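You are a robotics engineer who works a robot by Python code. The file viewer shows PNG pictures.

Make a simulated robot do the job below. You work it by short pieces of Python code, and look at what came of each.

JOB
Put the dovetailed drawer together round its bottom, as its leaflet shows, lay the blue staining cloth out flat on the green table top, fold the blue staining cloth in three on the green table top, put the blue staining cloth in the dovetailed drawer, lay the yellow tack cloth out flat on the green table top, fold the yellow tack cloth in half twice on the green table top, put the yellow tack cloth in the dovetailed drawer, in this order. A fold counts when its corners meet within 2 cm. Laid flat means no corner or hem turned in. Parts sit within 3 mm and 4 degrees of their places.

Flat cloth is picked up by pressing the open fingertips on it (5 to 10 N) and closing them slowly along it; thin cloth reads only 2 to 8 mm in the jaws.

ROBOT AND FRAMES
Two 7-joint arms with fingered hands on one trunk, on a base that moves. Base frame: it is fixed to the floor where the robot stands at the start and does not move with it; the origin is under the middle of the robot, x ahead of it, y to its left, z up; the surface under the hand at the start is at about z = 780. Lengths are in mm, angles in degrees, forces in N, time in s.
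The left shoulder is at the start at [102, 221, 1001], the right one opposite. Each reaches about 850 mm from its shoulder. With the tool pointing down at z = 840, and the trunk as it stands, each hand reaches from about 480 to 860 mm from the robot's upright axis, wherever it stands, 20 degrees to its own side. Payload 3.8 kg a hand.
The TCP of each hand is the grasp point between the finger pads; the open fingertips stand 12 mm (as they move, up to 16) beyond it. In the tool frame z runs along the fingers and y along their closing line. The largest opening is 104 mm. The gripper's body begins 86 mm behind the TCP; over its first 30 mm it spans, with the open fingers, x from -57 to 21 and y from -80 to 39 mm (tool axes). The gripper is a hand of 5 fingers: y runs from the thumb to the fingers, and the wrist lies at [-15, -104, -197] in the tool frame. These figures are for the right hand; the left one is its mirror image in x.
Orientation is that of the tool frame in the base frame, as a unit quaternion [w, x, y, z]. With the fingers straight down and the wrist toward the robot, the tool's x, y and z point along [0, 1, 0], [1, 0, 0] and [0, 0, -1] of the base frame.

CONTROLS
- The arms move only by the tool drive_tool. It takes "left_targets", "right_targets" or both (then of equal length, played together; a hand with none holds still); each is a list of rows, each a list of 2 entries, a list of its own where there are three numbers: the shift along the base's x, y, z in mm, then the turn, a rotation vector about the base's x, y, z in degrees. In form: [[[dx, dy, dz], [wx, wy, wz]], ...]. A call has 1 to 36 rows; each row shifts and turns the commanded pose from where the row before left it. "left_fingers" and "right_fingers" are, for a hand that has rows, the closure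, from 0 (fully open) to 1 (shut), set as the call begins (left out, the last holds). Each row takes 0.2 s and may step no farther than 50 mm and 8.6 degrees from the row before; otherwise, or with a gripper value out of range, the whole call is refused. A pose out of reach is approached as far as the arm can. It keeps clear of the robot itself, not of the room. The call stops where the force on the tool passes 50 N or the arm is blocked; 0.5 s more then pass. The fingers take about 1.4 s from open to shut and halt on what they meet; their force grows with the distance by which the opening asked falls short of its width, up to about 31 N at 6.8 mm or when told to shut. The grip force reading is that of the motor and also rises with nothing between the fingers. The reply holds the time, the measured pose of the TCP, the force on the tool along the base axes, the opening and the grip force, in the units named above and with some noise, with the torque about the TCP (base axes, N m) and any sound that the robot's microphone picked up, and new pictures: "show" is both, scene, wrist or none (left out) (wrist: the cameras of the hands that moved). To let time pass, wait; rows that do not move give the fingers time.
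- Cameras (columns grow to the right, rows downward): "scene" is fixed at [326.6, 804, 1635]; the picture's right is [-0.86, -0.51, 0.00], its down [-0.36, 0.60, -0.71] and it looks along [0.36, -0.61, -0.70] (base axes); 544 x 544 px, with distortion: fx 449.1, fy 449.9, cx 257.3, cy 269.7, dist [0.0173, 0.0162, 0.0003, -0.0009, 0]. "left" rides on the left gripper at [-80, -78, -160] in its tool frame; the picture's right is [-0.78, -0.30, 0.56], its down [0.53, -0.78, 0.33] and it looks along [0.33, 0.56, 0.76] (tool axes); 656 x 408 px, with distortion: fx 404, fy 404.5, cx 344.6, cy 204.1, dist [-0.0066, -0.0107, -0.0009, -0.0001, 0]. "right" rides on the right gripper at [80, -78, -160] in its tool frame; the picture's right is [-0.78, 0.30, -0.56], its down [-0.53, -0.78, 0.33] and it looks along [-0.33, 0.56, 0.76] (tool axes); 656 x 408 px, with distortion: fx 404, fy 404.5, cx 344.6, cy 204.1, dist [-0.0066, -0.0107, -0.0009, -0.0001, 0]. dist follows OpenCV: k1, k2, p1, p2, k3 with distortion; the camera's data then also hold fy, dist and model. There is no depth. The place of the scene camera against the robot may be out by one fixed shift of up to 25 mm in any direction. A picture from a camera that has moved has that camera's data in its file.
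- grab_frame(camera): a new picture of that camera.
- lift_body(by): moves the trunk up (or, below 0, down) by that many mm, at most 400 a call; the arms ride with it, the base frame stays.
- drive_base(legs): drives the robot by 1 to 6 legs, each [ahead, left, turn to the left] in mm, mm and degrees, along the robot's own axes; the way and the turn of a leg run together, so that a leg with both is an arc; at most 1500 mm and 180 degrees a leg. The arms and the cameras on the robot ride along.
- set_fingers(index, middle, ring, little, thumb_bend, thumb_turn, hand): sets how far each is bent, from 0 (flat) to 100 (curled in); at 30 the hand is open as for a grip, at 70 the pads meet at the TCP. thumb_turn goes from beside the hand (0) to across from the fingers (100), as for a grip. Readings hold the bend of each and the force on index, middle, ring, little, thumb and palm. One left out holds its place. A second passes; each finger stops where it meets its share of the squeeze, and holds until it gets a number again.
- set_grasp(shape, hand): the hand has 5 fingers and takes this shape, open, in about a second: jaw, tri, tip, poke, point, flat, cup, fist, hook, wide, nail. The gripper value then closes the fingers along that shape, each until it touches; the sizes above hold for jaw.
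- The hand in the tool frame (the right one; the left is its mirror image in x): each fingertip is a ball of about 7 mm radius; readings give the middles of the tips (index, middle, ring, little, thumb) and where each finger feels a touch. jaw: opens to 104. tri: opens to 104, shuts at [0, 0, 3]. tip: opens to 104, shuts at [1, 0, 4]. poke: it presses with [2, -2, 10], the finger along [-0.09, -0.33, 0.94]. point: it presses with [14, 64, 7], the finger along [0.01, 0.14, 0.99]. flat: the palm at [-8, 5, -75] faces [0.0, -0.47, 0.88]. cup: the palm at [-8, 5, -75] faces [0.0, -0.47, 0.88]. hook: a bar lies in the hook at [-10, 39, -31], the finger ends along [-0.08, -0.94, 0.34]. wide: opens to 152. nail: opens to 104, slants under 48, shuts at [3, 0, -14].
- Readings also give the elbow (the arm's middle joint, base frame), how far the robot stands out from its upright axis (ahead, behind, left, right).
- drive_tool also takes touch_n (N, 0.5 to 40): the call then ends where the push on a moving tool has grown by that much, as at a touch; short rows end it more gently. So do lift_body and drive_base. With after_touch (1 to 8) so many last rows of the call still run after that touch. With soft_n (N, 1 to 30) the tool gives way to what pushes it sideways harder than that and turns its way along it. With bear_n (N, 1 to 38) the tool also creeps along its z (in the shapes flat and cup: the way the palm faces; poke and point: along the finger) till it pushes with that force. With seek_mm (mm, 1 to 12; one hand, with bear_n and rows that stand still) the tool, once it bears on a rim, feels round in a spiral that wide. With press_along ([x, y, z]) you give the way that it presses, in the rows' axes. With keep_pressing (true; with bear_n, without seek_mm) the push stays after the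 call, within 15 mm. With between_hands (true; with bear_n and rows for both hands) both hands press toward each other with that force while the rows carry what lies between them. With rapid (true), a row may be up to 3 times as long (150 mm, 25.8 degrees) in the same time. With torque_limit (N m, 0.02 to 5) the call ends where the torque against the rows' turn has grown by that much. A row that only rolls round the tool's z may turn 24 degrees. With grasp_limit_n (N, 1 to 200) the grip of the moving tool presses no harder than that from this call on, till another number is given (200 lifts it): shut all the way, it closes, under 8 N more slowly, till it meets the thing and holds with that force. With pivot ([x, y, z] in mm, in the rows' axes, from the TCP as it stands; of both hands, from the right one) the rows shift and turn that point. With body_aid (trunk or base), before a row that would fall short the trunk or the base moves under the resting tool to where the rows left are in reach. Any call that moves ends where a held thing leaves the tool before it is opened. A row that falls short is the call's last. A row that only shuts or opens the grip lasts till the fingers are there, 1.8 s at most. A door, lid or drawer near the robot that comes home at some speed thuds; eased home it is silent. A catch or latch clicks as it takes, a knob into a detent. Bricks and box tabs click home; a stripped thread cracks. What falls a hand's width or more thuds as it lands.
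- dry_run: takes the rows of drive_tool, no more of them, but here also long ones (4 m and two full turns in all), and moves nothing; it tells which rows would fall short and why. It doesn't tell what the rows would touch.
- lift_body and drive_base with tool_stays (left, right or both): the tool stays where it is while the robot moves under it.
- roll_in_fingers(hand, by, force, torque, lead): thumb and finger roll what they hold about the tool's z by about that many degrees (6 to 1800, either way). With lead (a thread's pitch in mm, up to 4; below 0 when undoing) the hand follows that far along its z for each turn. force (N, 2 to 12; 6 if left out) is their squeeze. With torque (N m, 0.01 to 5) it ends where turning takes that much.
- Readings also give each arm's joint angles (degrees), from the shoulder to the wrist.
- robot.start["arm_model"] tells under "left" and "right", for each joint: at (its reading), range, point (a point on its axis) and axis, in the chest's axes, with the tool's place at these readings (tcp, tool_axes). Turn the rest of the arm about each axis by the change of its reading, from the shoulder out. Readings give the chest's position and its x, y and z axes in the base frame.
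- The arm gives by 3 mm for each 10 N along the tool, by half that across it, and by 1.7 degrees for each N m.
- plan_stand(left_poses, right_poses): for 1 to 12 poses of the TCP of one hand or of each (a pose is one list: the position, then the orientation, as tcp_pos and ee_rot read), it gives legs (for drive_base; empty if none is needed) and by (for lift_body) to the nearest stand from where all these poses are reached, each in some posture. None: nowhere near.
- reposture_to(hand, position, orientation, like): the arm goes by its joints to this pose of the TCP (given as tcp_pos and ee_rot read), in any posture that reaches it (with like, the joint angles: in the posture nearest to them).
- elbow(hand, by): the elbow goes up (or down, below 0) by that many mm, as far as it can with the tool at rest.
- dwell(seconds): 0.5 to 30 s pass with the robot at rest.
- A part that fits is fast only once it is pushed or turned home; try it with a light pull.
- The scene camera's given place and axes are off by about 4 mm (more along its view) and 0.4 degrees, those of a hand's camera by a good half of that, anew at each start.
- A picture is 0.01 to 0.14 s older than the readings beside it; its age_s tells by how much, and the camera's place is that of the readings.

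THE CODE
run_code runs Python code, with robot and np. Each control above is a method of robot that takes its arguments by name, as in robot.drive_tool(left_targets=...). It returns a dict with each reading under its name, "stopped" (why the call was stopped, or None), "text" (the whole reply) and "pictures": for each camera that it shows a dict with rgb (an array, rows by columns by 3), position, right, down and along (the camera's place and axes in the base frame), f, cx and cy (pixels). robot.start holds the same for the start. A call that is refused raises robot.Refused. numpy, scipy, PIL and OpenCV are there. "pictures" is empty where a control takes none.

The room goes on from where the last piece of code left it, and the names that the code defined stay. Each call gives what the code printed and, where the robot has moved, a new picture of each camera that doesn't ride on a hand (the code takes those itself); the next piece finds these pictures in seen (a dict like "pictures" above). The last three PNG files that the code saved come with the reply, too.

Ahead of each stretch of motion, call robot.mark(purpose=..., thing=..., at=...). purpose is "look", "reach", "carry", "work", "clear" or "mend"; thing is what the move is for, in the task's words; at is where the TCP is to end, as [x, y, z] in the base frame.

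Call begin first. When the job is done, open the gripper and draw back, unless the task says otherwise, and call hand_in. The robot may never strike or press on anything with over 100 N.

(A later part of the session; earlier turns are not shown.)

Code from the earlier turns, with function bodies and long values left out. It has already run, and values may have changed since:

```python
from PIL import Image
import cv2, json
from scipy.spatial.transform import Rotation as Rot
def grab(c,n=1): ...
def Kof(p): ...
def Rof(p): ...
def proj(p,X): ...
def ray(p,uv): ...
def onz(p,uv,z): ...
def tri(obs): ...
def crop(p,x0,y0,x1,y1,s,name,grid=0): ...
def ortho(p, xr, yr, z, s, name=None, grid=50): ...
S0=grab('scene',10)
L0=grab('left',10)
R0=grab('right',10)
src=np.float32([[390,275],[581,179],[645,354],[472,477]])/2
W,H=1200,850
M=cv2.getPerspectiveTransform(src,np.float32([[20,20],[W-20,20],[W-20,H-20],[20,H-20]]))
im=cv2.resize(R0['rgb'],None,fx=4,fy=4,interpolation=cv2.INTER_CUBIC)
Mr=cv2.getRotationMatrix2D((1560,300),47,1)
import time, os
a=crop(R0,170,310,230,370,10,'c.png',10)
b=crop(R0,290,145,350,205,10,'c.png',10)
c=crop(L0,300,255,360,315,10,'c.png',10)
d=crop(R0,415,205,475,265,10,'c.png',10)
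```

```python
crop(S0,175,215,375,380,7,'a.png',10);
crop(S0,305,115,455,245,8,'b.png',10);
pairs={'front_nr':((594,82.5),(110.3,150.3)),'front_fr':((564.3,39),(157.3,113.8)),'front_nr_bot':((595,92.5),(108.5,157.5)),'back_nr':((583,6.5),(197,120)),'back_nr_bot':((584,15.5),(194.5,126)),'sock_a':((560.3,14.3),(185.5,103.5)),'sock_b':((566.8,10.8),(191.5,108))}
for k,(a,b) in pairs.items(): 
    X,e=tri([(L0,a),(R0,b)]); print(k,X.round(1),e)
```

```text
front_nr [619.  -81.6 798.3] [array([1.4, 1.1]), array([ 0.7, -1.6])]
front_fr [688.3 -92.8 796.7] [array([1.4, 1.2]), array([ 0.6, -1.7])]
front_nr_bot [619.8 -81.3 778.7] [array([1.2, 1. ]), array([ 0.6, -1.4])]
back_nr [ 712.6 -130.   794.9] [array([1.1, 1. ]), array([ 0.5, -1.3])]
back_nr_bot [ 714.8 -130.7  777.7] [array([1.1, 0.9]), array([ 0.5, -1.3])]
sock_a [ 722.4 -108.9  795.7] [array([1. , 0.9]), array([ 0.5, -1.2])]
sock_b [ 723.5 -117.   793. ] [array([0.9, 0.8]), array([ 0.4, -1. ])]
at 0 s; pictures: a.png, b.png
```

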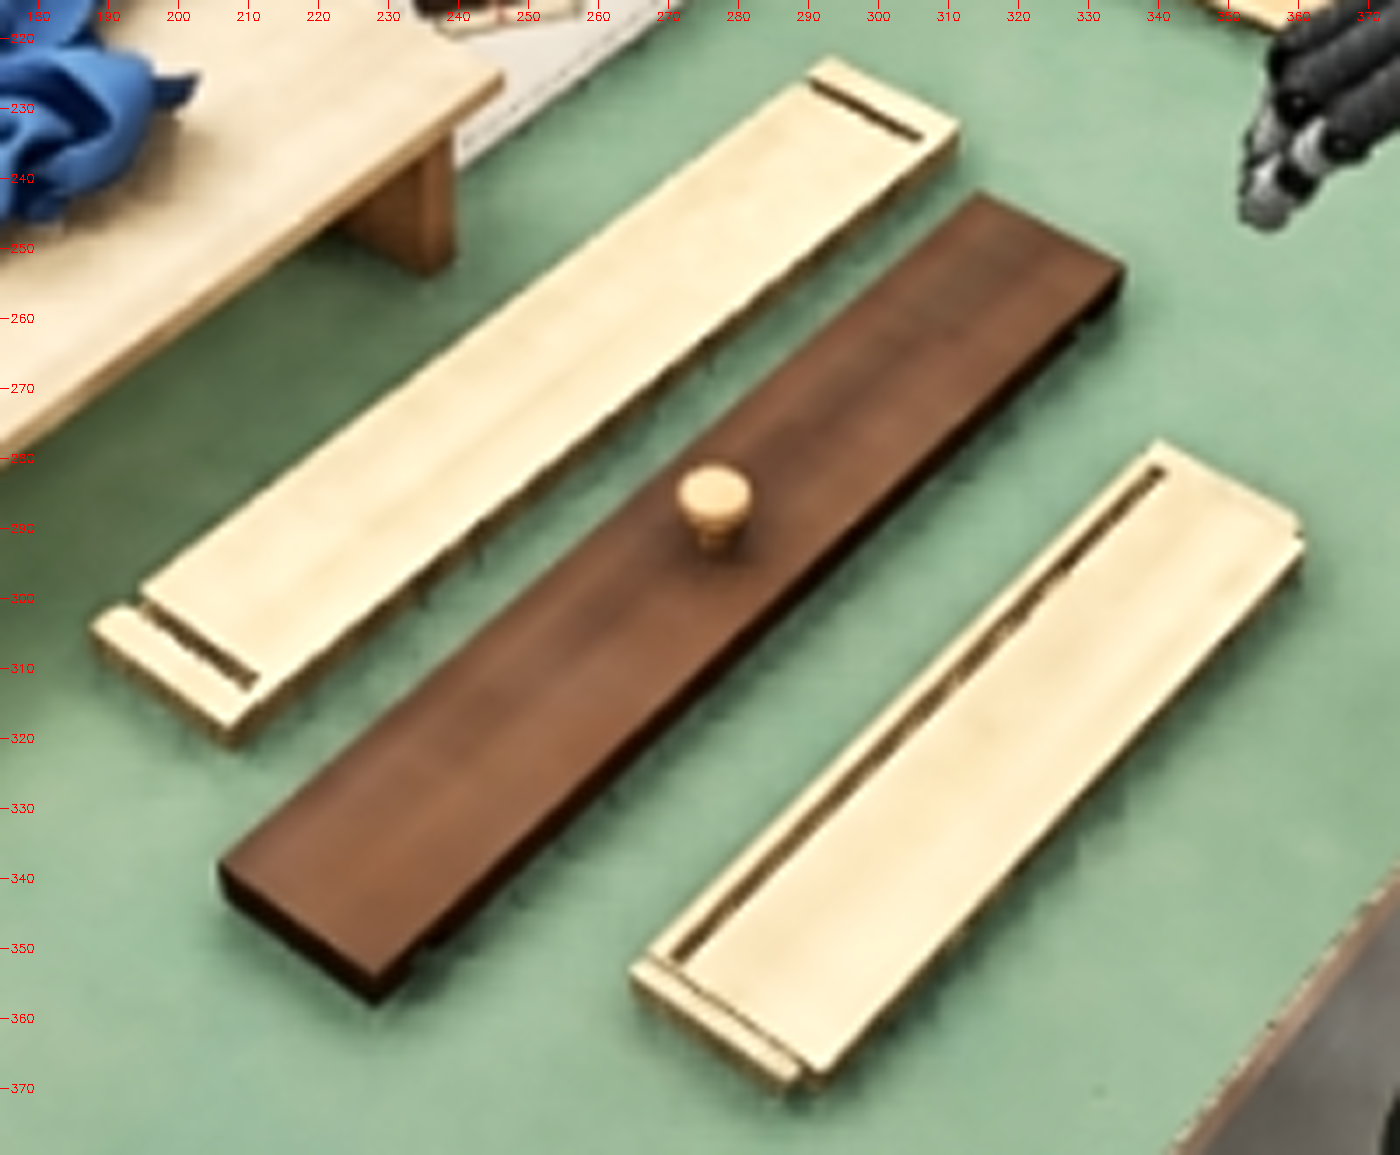

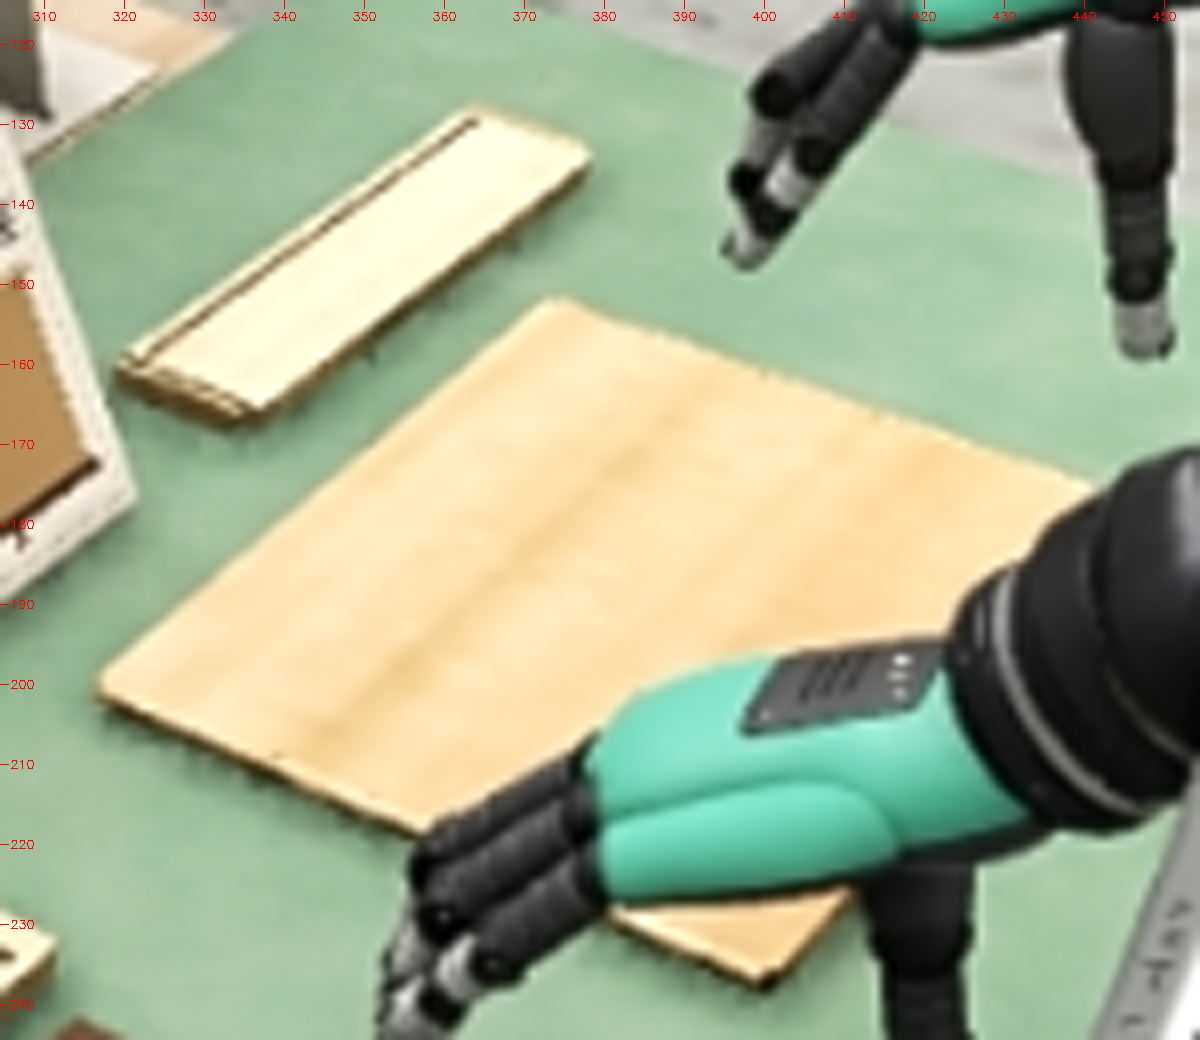

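```python
from scipy.optimize import least_squares
np.set_printoptions(suppress=True,linewidth=160)
def Rz(d): return Rot.from_euler('z',d,degrees=True).as_matrix()
def Ry(d): return Rot.from_euler('y',d,degrees=True).as_matrix()
def Rx(d): return Rot.from_euler('x',d,degrees=True).as_matrix()
def RV(v): return Rot.from_rotvec(np.radians(np.array(v,float))).as_matrix()
def toRV(R): return np.degrees(Rot.from_matrix(R).as_rotvec())
def corr(p,c):
    # c: shift (3) and turn (3) in camera axes
    q=dict(p); R=Rof(p); U,_,Vt=np.linalg.svd(R); R=U@Vt
    q['position']=np.array(p['position'])+R.T@np.array(c[:3]); R2=RV(c[3:]).T@R
    q['right'],q['down'],q['along']=R2; return q
V=dict(zt=780.,Lf=445.,Hf=70.,tf=18.,Lb=420.,Hb=70.,tb=16.,Ls=290.,Hs=70.,ts=14.,Wb=380.,Db=290.,tbo=10.,
 front_x=688.,front_y=132.,front_a=-9.5,back_x=785.,back_y=72.,back_a=-11.,s1_x=563.,s1_y=155.,s1_a=-9.5,s2_x=800.,s2_y=-640.,s2_a=-9.5,bot_x=597.,bot_y=-455.,bot_a=-8.)
for c in 'SLR':
    for i in range(6): V[f'{c}{i}']=0.
DIM={'front':('Hf','Lf','tf'),'back':('Hb','Lb','tb'),'s1':('Hs','Ls','ts'),'s2':('Hs','Ls','ts'),'bot':('Db','Wb','tbo')}
def corner(V,n,sx,sy,h):
    a,b,t=[V[k] for k in DIM[n]]
    return np.array([V[n+'_x'],V[n+'_y'],V['zt']])+Rz(V[n+'_a'])@np.array([sx*a/2,sy*b/2,h*t])
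OBS=[('front',-1,-1,1,'L',594,82.5),('front',-1,-1,1,'R',110.3,150.3),('front',-1,-1,1,'S',335.3,252.5),('front',1,-1,1,'L',564.3,39),('front',1,-1,1,'R',157.3,113.8),('front',1,-1,1,'S',314.3,241.7),
('front',-1,-1,0,'L',595,92.5),('front',-1,-1,0,'R',108.5,157.5),('front',1,1,1,'S',205.7,337.7),('front',-1,1,1,'S',228.2,354),('front',-1,1,0,'S',228.2,358.5),('front',1,1,0,'S',206,342),('front',-1,1,1,'L',278.5,237),
('back',-1,-1,1,'L',583,6.5),('back',-1,-1,1,'R',197,120),('back',-1,-1,1,'S',311.8,232.2),('back',1,-1,1,'R',231.7,91.5),('back',1,-1,1,'S',293,222.3),('back',-1,-1,0,'L',584,15.5),('back',-1,-1,0,'R',194.5,126),('back',1,1,1,'S',187,304),('back',1,1,1,'L',291.5,131),('back',-1,1,1,'S',207.3,318.3),('back',-1,1,0,'S',207.7,321.7),
('s1',1,-1,1,'L',542,165),('s1',-1,-1,1,'L',570.5,223.5),('s1',-1,-1,1,'S',361,292),('s1',-1,1,1,'L',330,310.5),('s1',-1,1,1,'S',292,367.5),('s1',1,1,1,'S',267,350.8),('s1',-1,1,0,'S',291.5,370.6),
('s2',-1,1,1,'S',337,165.5),('s2',1,1,1,'S',320.5,158.5),('s2',-1,-1,1,'S',378.5,134),('s2',-1,1,1,'R',428.5,226),('s2',-1,1,0,'R',423.7,229),
('bot',-1,1,1,'R',191,346),('bot',1,1,1,'R',318.8,161.7),('bot',-1,1,1,'S',401.5,236),('bot',1,1,1,'S',318,199),('bot',1,-1,1,'S',372.5,151.5),('bot',-1,1,0,'R',189.5,346.5),('bot',-1,1,0,'S',400.5,238.3)]
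keys=list(V)
raw={'S':S0,'L':L0,'R':R0}
def prior(V):
    r=[(V['zt']-780)/2]
    for c in 'SLR':
        s=(14,.4) if c=='S' else (1.5,.2)
        r+=[V[f'{c}{i}']/s[i//3] for i in range(6)]
    return r
def res(x):
    W=dict(zip(keys,x)); cam={c:corr(raw[c],[W[f'{c}{i}'] for i in range(6)]) for c in 'SLR'}
    r=[]
    for n,sx,sy,h,c,u,v in OBS: r+=list((proj(cam[c],corner(W,n,sx,sy,h))[0]-[u,v])/0.5)
    return np.array(r+prior(W))
sol=least_squares(res,[V[k] for k in keys],loss='soft_l1')
V=dict(zip(keys,sol.x)); print({k:round(v,2) for k,v in V.items()}); print(np.round(sol.fun*0.5,1))
```

```text
{'zt': np.float64(780.37), 'Lf': np.float64(435.6), 'Hf': np.float64(69.41), 'tf': np.float64(17.71), 'Lb': np.float64(423.68), 'Hb': np.float64(69.37), 'tb': np.float64(14.33), 'Ls': np.float64(291.34), 'Hs': np.float64(69.71), 'ts': np.float64(11.09), 'Wb': np.float64(370.22), 'Db': np.float64(290.37), 'tbo': np.float64(9.67), 'front_x': np.float64(688.56), 'front_y': np.float64(127.46), 'front_a': np.float64(-9.48), 'back_x': np.float64(785.36), 'back_y': np.float64(71.39), 'back_a': np.float64(-10.62), 's1_x': np.float64(562.69), 's1_y': np.float64(154.29), 's1_a': np.float64(-9.54), 's2_x': np.float64(805.82), 's2_y': np.float64(-654.95), 's2_a': np.float64(-9.37), 'bot_x': np.float64(603.43), 'bot_y': np.float64(-454.72), 'bot_a': np.float64(-7.93), 'S0': np.float64(-14.41), 'S1': np.float64(3.93), 'S2': np.float64(-0.6), 'S3': np.float64(0.0), 'S4': np.float64(-0.11), 'S5': np.float64(0.04), 'L0': np.float64(0.55), 'L1': np.float64(0.5), 'L2': np.float64(0.43), 'L3': np.float64(-0.11), 'L4': np.float64(0.22), 'L5': np.float64(-0.05), 'R0': np.float64(0.48), 'R1': np.float64(-0.32), 'R2': np.float64(-0.31), 'R3': np.float64(0.05), 'R4': np.float64(-0.0), 'R5': np.float64(0.11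)}
[-0.3  0.5  0.1 -0.  -0.1 -0.2  0.3 -0.1  0.  -0.3  0.2 -0.1  0.1 -0.2 -0.   0.1 -0.1 -0.1 -0.4 -0.2  0.  -0.1  0.2  0.2  0.2  0.2 -0.2  0.1  0.2  0.1  0.2
  0.1  0.3 -0.   0.1  0.1  0.1 -0.2 -0.5 -0.1  0.4 -0.2  0.1  0.1 -0.2 -0.1 -0.1  0.3 -0.2  0.1  0.2 -0.1  0.1  0.2 -0.1 -0.2 -0.1  0.2  0.2 -0.2  0.2 -0.
  0.1 -0.1 -0.1  0.1  0.1 -0.2 -0.   0.5 -0.  -0.6  0.6 -0.  -0.1  0.2 -0.2 -0.1 -1.4  0.1  0.1  0.1 -0.5  0.1  0.   0.1  0.1 -0.5  0.1 -0.   0.  -0.1  0.1
  0.2  0.2  0.1 -0.3  0.5 -0.1  0.2 -0.1 -0.1  0.1 -0.   0.3]
at 0 s; pictures: none, as the robot has not moved
```

```python
AM=robot.start['arm_model']
ST=dict(robot.start)
def q2R(q): return Rot.from_quat([q[1],q[2],q[3],q[0]]).as_matrix()
def R2q(R): x,y,z,w=Rot.from_matrix(R).as_quat(); return [float(w),float(x),float(y),float(z)]
def orth(R): U,_,Vt=np.linalg.svd(np.array(R,float)); return U@Vt
RD=np.array([[0,1,0],[1,0,0],[0,0,-1.]])
def pose(h,st=None):
    st=st or ST
    return np.array(st[h+'_tcp_pos'],float),q2R(st[h+'_ee_rot'])
def chest(st=None):
    st=st or ST
    return np.array(st['chest position'],float),orth(np.array(st['chest axes']).T)
def rod(a,t):
    K=np.array([[0,-a[2],a[1]],[a[2],0,-a[0]],[-a[1],a[0],0]]); return np.eye(3)+np.sin(t)*K+(1-np.cos(t))*K@K
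for h in AM:
    m=AM[h]; m['A']=np.array(m['axis'])/np.linalg.norm(m['axis'],axis=1,keepdims=True); m['P']=np.array(m['point']); m['R0']=orth(np.array(m['tool_axes']).T); m['rg']=np.array(m['range'])
def fk(h,q,ch=None):
    m=AM[h]; cp,cR=ch or chest(); R=cR.copy(); t=cp.copy(); pts=[]; axs=[]
    for i in range(7):
        pts.append(R@m['P'][i]+t); axs.append(R@m['A'][i])
        Ri=rod(m['A'][i],np.radians(q[i]-m['at'][i])); t=t+R@(m['P'][i]-Ri@m['P'][i]); R=R@Ri
    return R@np.array(m['tcp'])+t,R@m['R0'],np.array(pts),np.array(axs)
def ik(h,p,R,q0,ch=None,it=60,center=0.0):
    m=AM[h]; q=np.array(q0,float); lo,hi=m['rg'].T; mid=(lo+hi)/2; hw=(hi-lo)/2
    for k in range(it):
        t,Rt,pts,axs=fk(h,q,ch)
        e=np.r_[(p-t)/300,Rot.from_matrix(R@Rt.T).as_rotvec()]
        if np.linalg.norm(e)<2e-4 and (center==0 or k>15): break
        J=np.r_[np.cross(axs,t-pts).T/300,axs.T]
        w=np.ones(7)
        for _ in range(2):
            Jw=J*w; Ji=Jw.T@np.linalg.inv(Jw@Jw.T+1e-3*np.eye(6)); dq=w*(Ji@e)
            blk=((q<=lo+1e-6)&(dq<0))|((q>=hi-1e-6)&(dq>0))
            if not blk.any(): break
            w[blk]=0
        if center:
            n=np.linalg.svd(J)[2][-1]; g=-((q-mid)/hw)**5; dq=dq+center*n*(n@g)
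        s=np.abs(dq).max()
        if s>0.25: dq*=0.25/s
        q=np.clip(q+np.degrees(dq),lo,hi)
    t,Rt,pts,_=fk(h,q,ch)
    return q,np.linalg.norm(p-t),np.linalg.norm(toRV(R@Rt.T)),np.min(np.minimum(q-lo,hi-q)),pts
for h in ('left','right'): print(fk(h,ST[h+'_joint angles'])[0].round(1),fk(h,ST[h+'_joint angles'])[2].round(0).tolist())
CH0=chest(); B0=np.array(ST['robot x, y, heading'])
def chest_at(x,y,a,ch=None,b=None):
    cp,cR=ch or CH0; b=B0 if b is None else b
    R=Rz(a-b[2]); return R@(cp-[b[0],b[1],0])+[x,y,0],R@cR
def TR(yaw,pitch=0,roll=0):
    # pitch>0: fingers lean forward (away from wrist side)
    return Rz(yaw)@Ry(-pitch)@Rx(roll)@RD
def chk(h,p,R,ch=None,q0=None,name=''):
    q,e,a,mg,pts=ik(h,np.array(p,float),R,ST[h+'_joint angles'] if q0 is None else q0,ch,it=120,center=0.3)
    print(f'{name:14s}{h[0]} err {e:.0f} {a:.1f} margin {mg:.0f} q',q.round(0),'elbow',pts[3].round(0)); return q
V={k:float(v) for k,v in V.items()}
chk('left',[563,154,794],TR(-9.5),name='pick s1')
for d in (600,640):
    b=np.array([603.4,-454.7,0])-Rz(-8)@[d,0,0]; ch=chest_at(b[0],b[1],-8); print(d,b)
    C=lambda u,v,z: np.array([603.4,-454.7,0])+Rz(-8)@[u,v,0]+[0,0,z]
    chk('right',C(0,-200,805),TR(82),ch,name='right wall')
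    chk('left',C(0,200,805),TR(-98),ch,name='left wall')
    chk('right',[806,-655,794],TR(-9.4),ch,name='pick s2')
    chk('right',C(-154,-30,900),TR(-8),ch,name='front')
    chk('right',C(153,-30,900),TR(-8),ch,name='back')
    chk('left',C(153,0,880),Rz(-8)@Ry(-90)@Rz(180)@RD,ch,name='back flip')
    for pit in (0,-15,-30):
        chk('left',C(-50,30,950),TR(-8,pit),ch,name=f'HO1 {pit}')
        chk('right',C(-50,-30,950),TR(-8,90+pit),ch,name=f'HO2 {pit}')
print(onz(S0,[(407,500),(415,450)],250), onz(S0,[(445,425),(460,400)],600))
```

```text
[ 447.3  127.2 1057.6] [[102.0, 152.0, 1002.0], [102.0, 221.0, 1002.0], [163.0, 283.0, 1014.0], [318.0, 410.0, 1065.0], [342.0, 331.0, 1135.0], [343.0, 142.0, 1255.0], [376.0, 142.0, 1211.0]]
[ 494.2 -241.3 1070. ] [[102.0, -152.0, 1002.0], [102.0, -221.0, 1002.0], [106.0, -293.0, 1051.0], [140.0, -452.0, 1179.0], [227.0, -402.0, 1221.0], [390.0, -256.0, 1267.0], [423.0, -256.0, 1223.0]]
pick s1       l err 0 0.0 margin 24 q [ 91.  58. -72. 120.  54. -73.  53.] elbow [275. 454. 956.]
600 [   9.23915876 -371.19613942    0.        ]
right wall    r err 0 0.0 margin 13 q [-53. 132.  63.  79. 140. -66. -75.] elbow [ 259. -833. 1054.]
left wall     l err 0 0.0 margin 29 q [ 88.  47. -58.  79. 106. -86. -62.] elbow [377.  -0. 939.]
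pick s2       r err 56 6.4 margin 0 q [-64. 147.  75.  64.  74. -47.  44.] elbow [ 319. -775. 1028.]
front         r err 0 0.0 margin 1 q [-28. 146.  72. 131.  84. -76.  97.] elbow [ 254. -772. 1171.]
back          r err 112 9.3 margin 0 q [-54. 147.  76.  78.  76. -64.  60.] elbow [ 311. -774. 1073.]
back flip     l err 0 0.0 margin 39 q [ 113.   16.  -98.   81.   42.  -67. -100.] elbow [ 437. -159. 1017.]
HO1 0         l err 0 0.0 margin 24 q [126.  33. -84. 109.  73. -91.  75.] elbow [ 409.  -69. 1082.]
HO2 0         r err 54 6.6 margin 0 q [ -66.  147.   56.  125.  -46. -115.  108.] elbow [ 318. -779. 1008.]
HO1 -15       l err 0 0.0 margin 22 q [128.  28. -85.  95.  87. -93.  66.] elbow [ 413.  -91. 1091.]
HO2 -15       r err 17 2.0 margin 0 q [ -66.  147.   67.  132.  -31. -107.  102.] elbow [ 320. -776. 1013.]
HO1 -30       l err 0 0.0 margin 16 q [128.  22. -88.  79. 100. -99.  58.] elbow [ 418. -122. 1096.]
HO2 -30       r err 3 0.4 margin 0 q [ -55.  147.   68.  136.   -3. -103.  107.] elbow [ 313. -775. 1062.]
640 [ -30.37156399 -365.62921539    0.        ]
right wall    r err 0 0.0 margin 7 q [-59. 139.  69.  64. 141. -71. -78.] elbow [ 252. -801. 1041.]
left wall     l err 0 0.0 margin 27 q [ 92.  39. -59.  64. 104. -88. -67.] elbow [361. -31. 946.]
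pick s2       r err 116 14.5 margin 0 q [-66. 147.  90.  59.  66. -49.  39.] elbow [ 281. -769. 1025.]
front         r err 0 0.0 margin 1 q [-32. 146.  71. 125.  82. -74.  92.] elbow [ 226. -766. 1159.]
back          r err 170 15.3 margin 0 q [-56. 147.  77.  67.  78. -63.  55.] elbow [ 274. -769. 1064.]
back flip     l err 0 0.0 margin 34 q [ 112.   11.  -98.   69.   45.  -61. -106.] elbow [ 397. -177. 1013.]
HO1 0         l err 0 0.0 margin 26 q [123.  30. -82. 100.  70. -89.  69.] elbow [ 377.  -78. 1072.]
HO2 0         r err 59 7.6 margin 0 q [ -64.  147.   55.  120.  -44. -112.  110.] elbow [ 278. -773. 1016.]
HO1 -15       l err 0 0.0 margin 22 q [126.  25. -84.  85.  85. -93.  60.] elbow [ 380. -106. 1084.]
HO2 -15       r err 10 0.6 margin 0 q [ -64.  147.   65.  126.  -27. -101.  108.] elbow [ 279. -771. 1022.]
HO1 -30       l err 0 0.0 margin 16 q [126.  17. -87.  67.  97. -99.  51.] elbow [ 384. -145. 1089.]
HO2 -30       r err 3 0.3 margin 0 q [-55. 147.  67. 130.  -3. -96. 109.] elbow [ 273. -770. 1065.]
[[190.29197124 186.19448227 250.        ]
 [211.8489941   31.46494006 250.        ]] [[196.26141734 129.25675764 600.        ]
 [180.2858944   42.6652885  600.        ]]
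at 0 s; pictures: none, as the robot has not moved
```

```python
QN=[90,45,-60,90,70,-75,40]
print(fk('left',QN)[0],fk('right',QN)[0])
for d in (560,600):
    b=np.array([603.4,-454.7,0])-Rz(-8)@[d,0,0]; ch=chest_at(b[0],b[1],-8); print(d,b)
    C=lambda u,v,z: np.array([603.4,-454.7,0])+Rz(-8)@[u,v,0]+[0,0,z]
    chk('right',C(0,-200,805),TR(82),ch,QN,name='right wall')
    chk('right',[806,-655,794],TR(-9.4),ch,QN,name='pick s2')
    chk('right',C(-154,-30,900),TR(-8),ch,QN,name='front')
    chk('right',C(-154,-30,820),TR(-8),ch,QN,name='front lo')
    chk('right',C(153,-30,900),TR(-8),ch,QN,name='back')
    chk('left',C(153,0,880),Rz(-8)@Ry(-90)@Rz(180)@RD,ch,[90,45,-60,90,70,-75,-100],name='back flip')
    for pit in (0,-15,-30,-45):
        chk('left',C(-50,30,950),TR(-8,pit),ch,QN,name=f'HO1 {pit}')
        chk('right',C(-50,-30,950),TR(-8,90+pit),ch,QN,name=f'HO2 {pit}')
r=robot.plan_stand(right_poses=[[806,-655,794]+R2q(TR(-9.4))]); print(r)
```

```text
[651.81906299 158.53761223 825.99696424] [ 651.75946026 -158.3401206   825.96743041]
560 [  48.8498815  -376.76306346    0.        ]
right wall    r err 0 0.0 margin 31 q [ 83.  54. -55.  91. 106. -84. -57.] elbow [ 269. -855.  934.]
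pick s2       r err 0 0.0 margin 45 q [ 98.  22. -68.  53.  52. -65.  32.] elbow [ 383. -735.  958.]
front         r err 0 0.0 margin 6 q [129.  37. -86. 138.  77. -96. 100.] elbow [ 334. -792. 1091.]
front lo      r err 0 0.0 margin 3 q [115.  36. -91. 141.  59. -97. 103.] elbow [ 350. -792. 1029.]
back          r err 0 0.0 margin 33 q [110.  17. -75.  70.  57. -82.  51.] elbow [ 398. -707. 1015.]
back flip     l err 0 0.0 margin 38 q [ 103.   19.  -86.   92.   33.  -77. -102.] elbow [ 475. -145.  975.]
HO1 0         l err 0 0.0 margin 21 q [127.  35. -82. 117.  75. -94.  80.] elbow [ 444.  -66. 1085.]
HO2 0         r err 0 0.0 margin 13 q [ 53.  35. -74. 131. -82. -77.  84.] elbow [ 251. -774.  796.]
HO1 -15       l err 0 0.0 margin 20 q [128.  31. -84. 104.  89. -95.  72.] elbow [ 447.  -82. 1093.]
HO2 -15       r err 0 0.0 margin 6 q [ 50.  31. -66. 138. -63. -77.  68.] elbow [ 247. -757.  781.]
HO1 -30       l err 0 0.0 margin 16 q [129.  27. -87.  90. 102. -99.  65.] elbow [ 453. -105. 1097.]
HO2 -30       r err 0 0.0 margin 2 q [ 45.  21. -55. 142. -46. -82.  49.] elbow [ 249. -710.  757.]
HO1 -45       l err 0 0.0 margin 10 q [ 128.   21.  -91.   75.  113. -105.   58.] elbow [ 459. -136. 1096.]
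HO2 -45       r err 0 0.0 margin 2 q [  94.   34.  -76.  142.    1. -107.   79.] elbow [ 351. -784.  944.]
600 [   9.23915876 -371.19613942    0.        ]
right wall    r err 0 0.0 margin 29 q [ 87.  47. -57.  79. 105. -86. -62.] elbow [ 261. -828.  936.]
pick s2       r err 0 0.0 margin 18 q [104.   6. -65.  20.  56. -57.  16.] elbow [ 371. -650.  986.]
front         r err 0 0.0 margin 13 q [125.  37. -85. 131.  73. -95.  93.] elbow [ 298. -789. 1075.]
front lo      r err 0 0.0 margin 10 q [110.  37. -88. 134.  56. -95.  95.] elbow [ 309. -791. 1010.]
back          r err 0 0.0 margin 32 q [110.   9. -72.  54.  55. -77.  43.] elbow [ 369. -665. 1017.]
back flip     l err 0 0.0 margin 39 q [ 103.   16.  -85.   81.   34.  -72. -107.] elbow [ 436. -157.  975.]
HO1 0         l err 0 0.0 margin 22 q [124.  33. -81. 109.  71. -93.  74.] elbow [ 412.  -71. 1074.]
HO2 0         r err 0 0.0 margin 20 q [ 59.  34. -74. 124. -77. -77.  88.] elbow [ 232. -769.  811.]
HO1 -15       l err 0 0.0 margin 20 q [126.  28. -84.  95.  86. -95.  66.] elbow [ 415.  -92. 1086.]
HO2 -15       r err 0 0.0 margin 12 q [ 58.  33. -67. 132. -57. -78.  74.] elbow [ 235. -763.  808.]
HO1 -30       l err 0 0.0 margin 16 q [127.  22. -87.  79.  99. -99.  58.] elbow [ 420. -122. 1092.]
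HO2 -30       r err 0 0.0 margin 8 q [ 57.  26. -58. 136. -37. -83.  58.] elbow [ 246. -737.  798.]
HO1 -45       l err 0 0.0 margin 8 q [ 127.   14.  -91.   61.  110. -107.   50.] elbow [ 423. -162. 1092.]
HO2 -45       r err 0 0.0 margin 9 q [  93.   35.  -74.  135.    1. -100.   77.] elbow [ 308. -782.  940.]
{'stopped': None, 'text': 'legs: [[225.0, -150.0, 0.0]]\nby: 0.0', 'legs': [[225.0, -150.0, 0.0]], 'by': 0.0, 'pictures': {}}
at 0 s; pictures: scene
```

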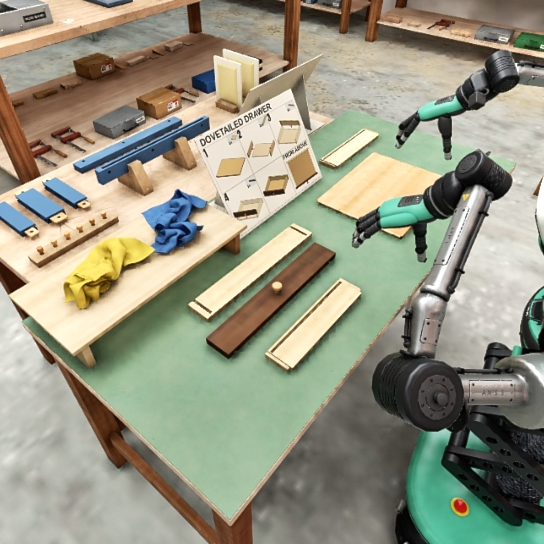

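```python
from scipy.interpolate import PchipInterpolator
from scipy.spatial.transform import Slerp
LOG=[]
def upd(r,quiet=False):
    global ST
    ST=dict(ST); ST.update({k:v for k,v in r.items() if k not in('pictures',)}); LOG.append({k:v for k,v in r.items() if k!='pictures'})
    if not quiet: show()
    return r
def show(hs=('left','right')):
    print('t',ST['time_s'],'stopped:',ST.get('stopped'),'base',ST['robot x, y, heading'], [l for l in ST.get('text','').split('\n') if any(w in l.lower() for w in ('sound','heard','click','thud','short','note'))])
    for h in hs:
        p,R=pose(h); print(' ',h[0],p,'z',R[:,2].round(3),'y',R[:,1].round(3),'F',ST[h+'_force'],'M',ST[h+'_ft_torque'],'w',ST[h+'_width'],'g',ST[h+'_finger_force'],'ff',ST[h+'_finger forces'],'q',np.round(ST[h+'_joint angles']).astype(int).tolist())
def curve(p0,R0,wps):
    ps=[np.array(p0,float)]; Rs=[R0]
    for p,R in wps: ps.append(ps[-1] if p is None else np.array(p,float)); Rs.append(Rs[-1] if R is None else R)
    c=[max(np.linalg.norm(ps[i+1]-ps[i])/50,np.linalg.norm(toRV(Rs[i+1]@Rs[i].T))/8.6,1e-3) for i in range(len(ps)-1)]
    s=np.r_[0,np.cumsum(c)]; L=s[-1]; s=s/L
    fp=PchipInterpolator(s,np.array(ps)); fr=Slerp(s,Rot.from_matrix(np.array(Rs)))
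    return (lambda t:(fp(t),fr(np.clip(t,0,1)).as_matrix())),L
def ease(n,a=0.25):
    t=(np.arange(n)+.5)/n; v=np.minimum(1,np.minimum(t,1-t)/a+0.15); return np.r_[0,np.cumsum(v)]/v.sum()
def rows_of(ps,Rs): return [[(ps[i+1]-ps[i]).round(3).tolist(),toRV(Rs[i+1]@Rs[i].T).round(3).tolist()] for i in range(len(ps)-1)]
def plan(left=None,right=None,n=None,sp=0.7,start=None):
    cs={h:curve(*((start or {}).get(h) or pose(h)),w) for h,w in (('left',left),('right',right)) if w}
    n=n or max(2,int(np.ceil(max(L for f,L in cs.values())/sp/0.8)))
    while True:
        out={}; ok=True; traj={}
        for h,(f,L) in cs.items():
            ps,Rs=f(ease(n)); rw=rows_of(ps,Rs); out[h+'_targets']=rw; traj[h]=(ps,Rs)
            ok&=all(np.linalg.norm(a)<49.5 and np.linalg.norm(b)<8.5 for a,b in rw)
        if ok: return out,traj
        n+=1
def mv(left=None,right=None,n=None,sp=0.7,lf=None,rf=None,hold=0,start=None,quiet=False,**kw):
    out,_=plan(left,right,n,sp,start)
    for k in out: out[k]+=[[[0,0,0],[0,0,0]]]*hold
    N=len(next(iter(out.values())))
    if lf is not None: kw['left_fingers']=lf
    if rf is not None: kw['right_fingers']=rf
    for i in range(0,N,36):
        r=robot.drive_tool(**{k:v[i:i+36] for k,v in out.items()},**kw); upd(r,True)
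        if r['stopped']: break
    if not quiet: show([k.split('_')[0] for k in out])
    return r
def dry(left=None,right=None,n=None,sp=0.7):
    out,_=plan(left,right,n,sp); r=robot.dry_run(**{k:v[:36] for k,v in out.items()}); print(len(next(iter(out.values()))),'rows;',r['text']); return r
def rel(h,d=(0,0,0),w=(0,0,0),n=1,hold=0,f=None,quiet=False,**kw):
    rows=[[(np.array(d,float)/n).tolist(),(np.array(w,float)/n).tolist()]]*n+[[[0,0,0],[0,0,0]]]*hold
    if f is not None: kw[h+'_fingers']=f
    r=upd(robot.drive_tool(**{h+'_targets':rows},**kw),True)
    if not quiet: show([h])
    return r
def mark(pu,th,at): robot.mark(purpose=pu,thing=th,at=[float(round(x,1)) for x in at])
CC={c:np.array([V[f'{c[0].upper()}{i}'] for i in range(6)]) for c in ('scene','left','right')}
PICS={}
def snap(c,n=3,key=None):
    p=grab(c,n); p['raw']={k:v for k,v in p.items() if k!='rgb'}; p['cam']=c; p['st']=ST
    q=corr(p,CC[c])
    if key: PICS[key]=q
    return q
def save(p,name,s=2):
    Image.fromarray(cv2.resize(p['rgb'],None,fx=s,fy=s,interpolation=cv2.INTER_CUBIC)).save(name)
for k,p,c in (('S0',S0,'scene'),('L0',L0,'left'),('R0',R0,'right')):
    p=dict(p); p['raw']={k_:v for k_,v in p.items() if k_!='rgb'}; p['cam']=c; p['st']=ST; PICS[k]=corr(p,CC[c])
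g1=np.array([V['s1_x'],V['s1_y'],796])+Rz(V['s1_a'])@[0,38,0]
dry(left=[(g1+[0,0,70],TR(V['s1_a']))])
mark('reach','drawer side',g1)
mv(left=[(g1+[0,0,70],TR(V['s1_a']))],lf=0.18)
p=snap('left',4,'L1'); save(p,'a.png'); print(ST['text'])
```

```text
9 rows; every row is in reach
left fingertips at the last pose, as now bent (base frame): [[625.0, 176.0, 863.0], [629.0, 193.0, 862.0], [633.0, 210.0, 866.0], [632.0, 225.0, 885.0], [511.0, 202.0, 864.0]]
t 2.9 stopped: None base [-2.7, 0.3, 0.1] []
  l [568.9 192.7 866.1] z [-0.001  0.002 -1.   ] y [ 0.986 -0.165 -0.002] F [-0.1, 0.9, 0.5] M [-0.03, -0.03, -0.02] w 85.4 g 0.1 ff [0.0, 0.0, 0.0, 0.0, 0.0, 0.1] q [100, 63, -69, 118, 67, -77, 45]
time_s: 2.9
left_tcp_pos: [568.9, 192.7, 866.1]
left_ee_rot: [-0.001, 0.763, 0.646, 0.0]
left_force: [-0.1, 0.9, 0.5]
left_ft_torque: [-0.03, -0.03, -0.02]
left_width: 85.4
left_finger_force: 0.1
left_shape: jaw
left_bend: [37.0, 37.0, 37.0, 40.0, 37.0, 98.0]
left_finger forces: [0.0, 0.0, 0.0, 0.0, 0.0, 0.1]
left_fingertips: [[-6.1, 49.9, 4.3], [10.4, 49.0, 3.9], [27.7, 50.9, -0.5], [42.2, 47.3, -13.7], [-0.2, -49.6, 2.7]]
left_joint angles: [100.4, 62.6, -69.0, 118.0, 66.7, -77.3, 45.1]
left_elbow: [262.3, 466.9, 987.4]
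right_tcp_pos: [495.3, -241.9, 1067.7]
right_ee_rot: [0.0, 0.708, 0.707, 0.0]
right_force: [-0.3, -0.3, 0.9]
right_ft_torque: [-0.02, -0.01, 0.05]
right_width: 103.5
right_finger_force: 0.0
right_shape: jaw
right_bend: [30.0, 30.0, 30.0, 30.0, 30.0, 97.0]
right_finger forces: [0.0, 0.0, 0.1, 0.0, 0.0, 0.0]
right_fingertips: [[5.5, 57.9, 2.4], [-11.1, 59.3, 3.7], [-28.0, 59.0, -0.2], [-44.0, 57.3, -18.2], [-0.4, -58.8, 2.2]]
right_joint angles: [14.3, 124.3, 39.9, 112.7, 110.8, -74.3, 42.6]
right_elbow: [140.6, -450.6, 1176.3]
left joints allow a turn about the tool's z of: [190.0, -150.0]
trunk travel left (down, up): [-100.0, 356.0]
robot x, y, heading: [-2.7, 0.3, 0.1]
stands out: [645.0, 316.0, 540.0, 531.0]
chest position: [65.3, 0.8, 1012.0]
chest axes: [[0.9448, 0.0, -0.3276], [0.0, 1.0, 0.0], [0.3276, 0.0, 0.9448]]
at 3 s; pictures: scene, a.png
```

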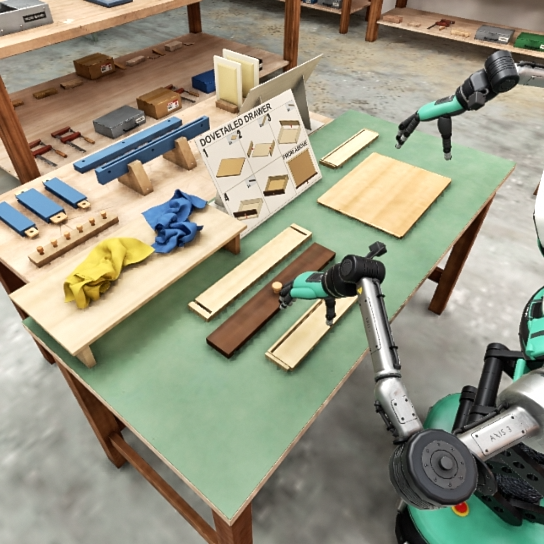

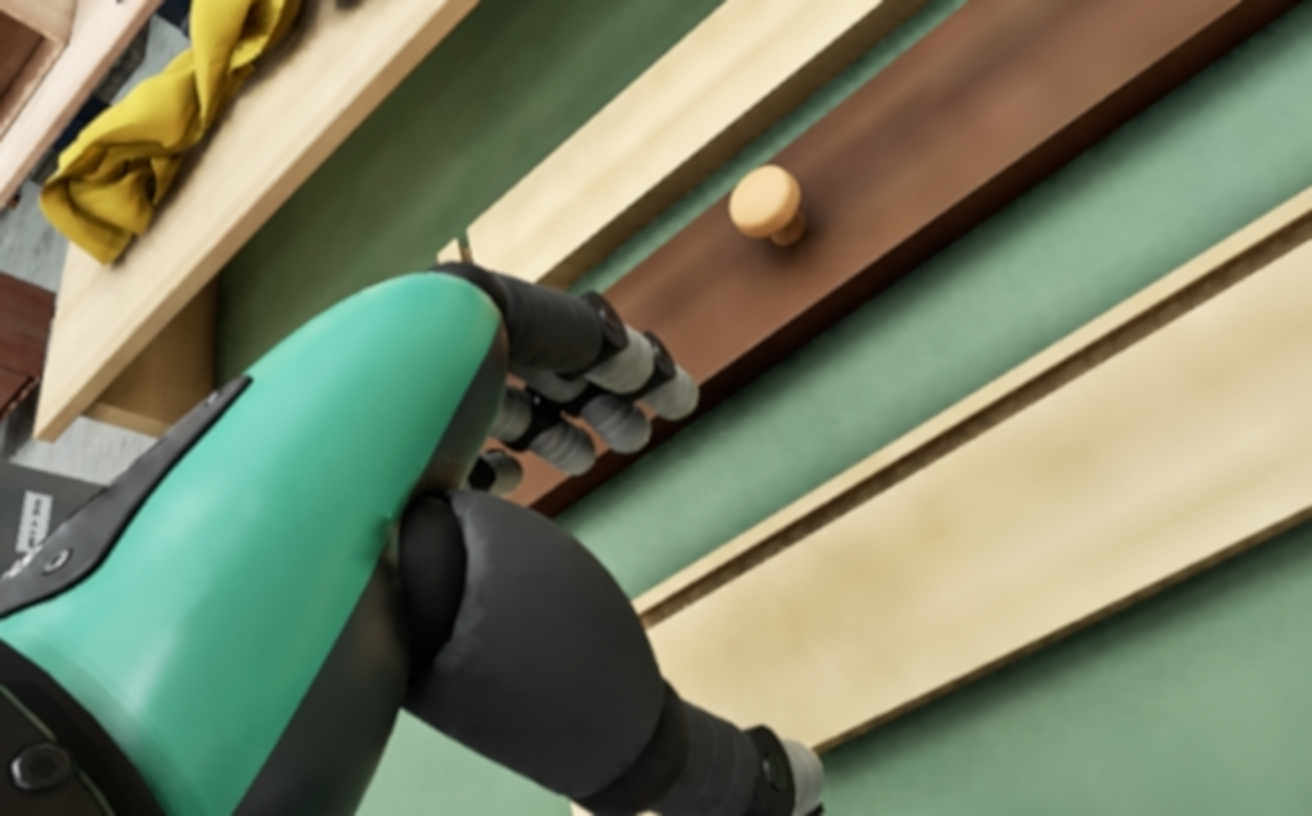

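```python
def box_edges(c,R,dims):
    s=np.array([[i,j,k] for i in(-1,1) for j in(-1,1) for k in(-1,1)])*np.array(dims)/2
    X=c+s@R.T
    return [(X[i],X[j]) for i in range(8) for j in range(i+1,8) if bin(i^j).count('1')==1]
def overlay(p,edges,name,s=2,box=None,col=(255,0,0),pts=()):
    x0,y0,x1,y1=box or (0,0,p['rgb'].shape[1],p['rgb'].shape[0])
    im=cv2.resize(p['rgb'][y0:y1,x0:x1],None,fx=s,fy=s,interpolation=cv2.INTER_CUBIC).copy()
    for a,b in edges:
        X=np.linspace(a,b,30); Xc=(X-p['position'])@Rof(p).T; ok=(Xc[:,2]>10)&(np.hypot(Xc[:,0],Xc[:,1])<1.3*Xc[:,2])
        if ok.sum()<2: continue
        uv=(proj(p,X[ok])-[x0,y0]+.5)*s-.5
        cv2.polylines(im,[np.round(uv*16).astype(np.int32)],False,col,1,cv2.LINE_AA,4)
    for X in pts:
        uv=(proj(p,X)[0]-[x0,y0]+.5)*s-.5; cv2.circle(im,tuple(np.round(uv).astype(int).tolist()),3,(0,255,255),-1)
    if name: Image.fromarray(im).save(name)
    return im
def part_edges(n):
    a,b,t=[V[k] for k in DIM[n]]
    return box_edges(np.array([V[n+'_x'],V[n+'_y'],V['zt']+t/2]),Rz(V[n+'_a']),(a,b,t))
def tips(h,st=None):
    st=st or ST; p,R=pose(h,st); return p+np.array(st[h+'_fingertips'])@R.T
overlay(PICS['L1'],sum([part_edges(n) for n in DIM],[]),'a.png',pts=tips('left'))
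p=snap('scene',6,'S1'); overlay(p,sum([part_edges(n) for n in DIM],[]),'b.png',6,(300,110,520,260));
```

```text
at 3 s; pictures: a.png, b.png
```

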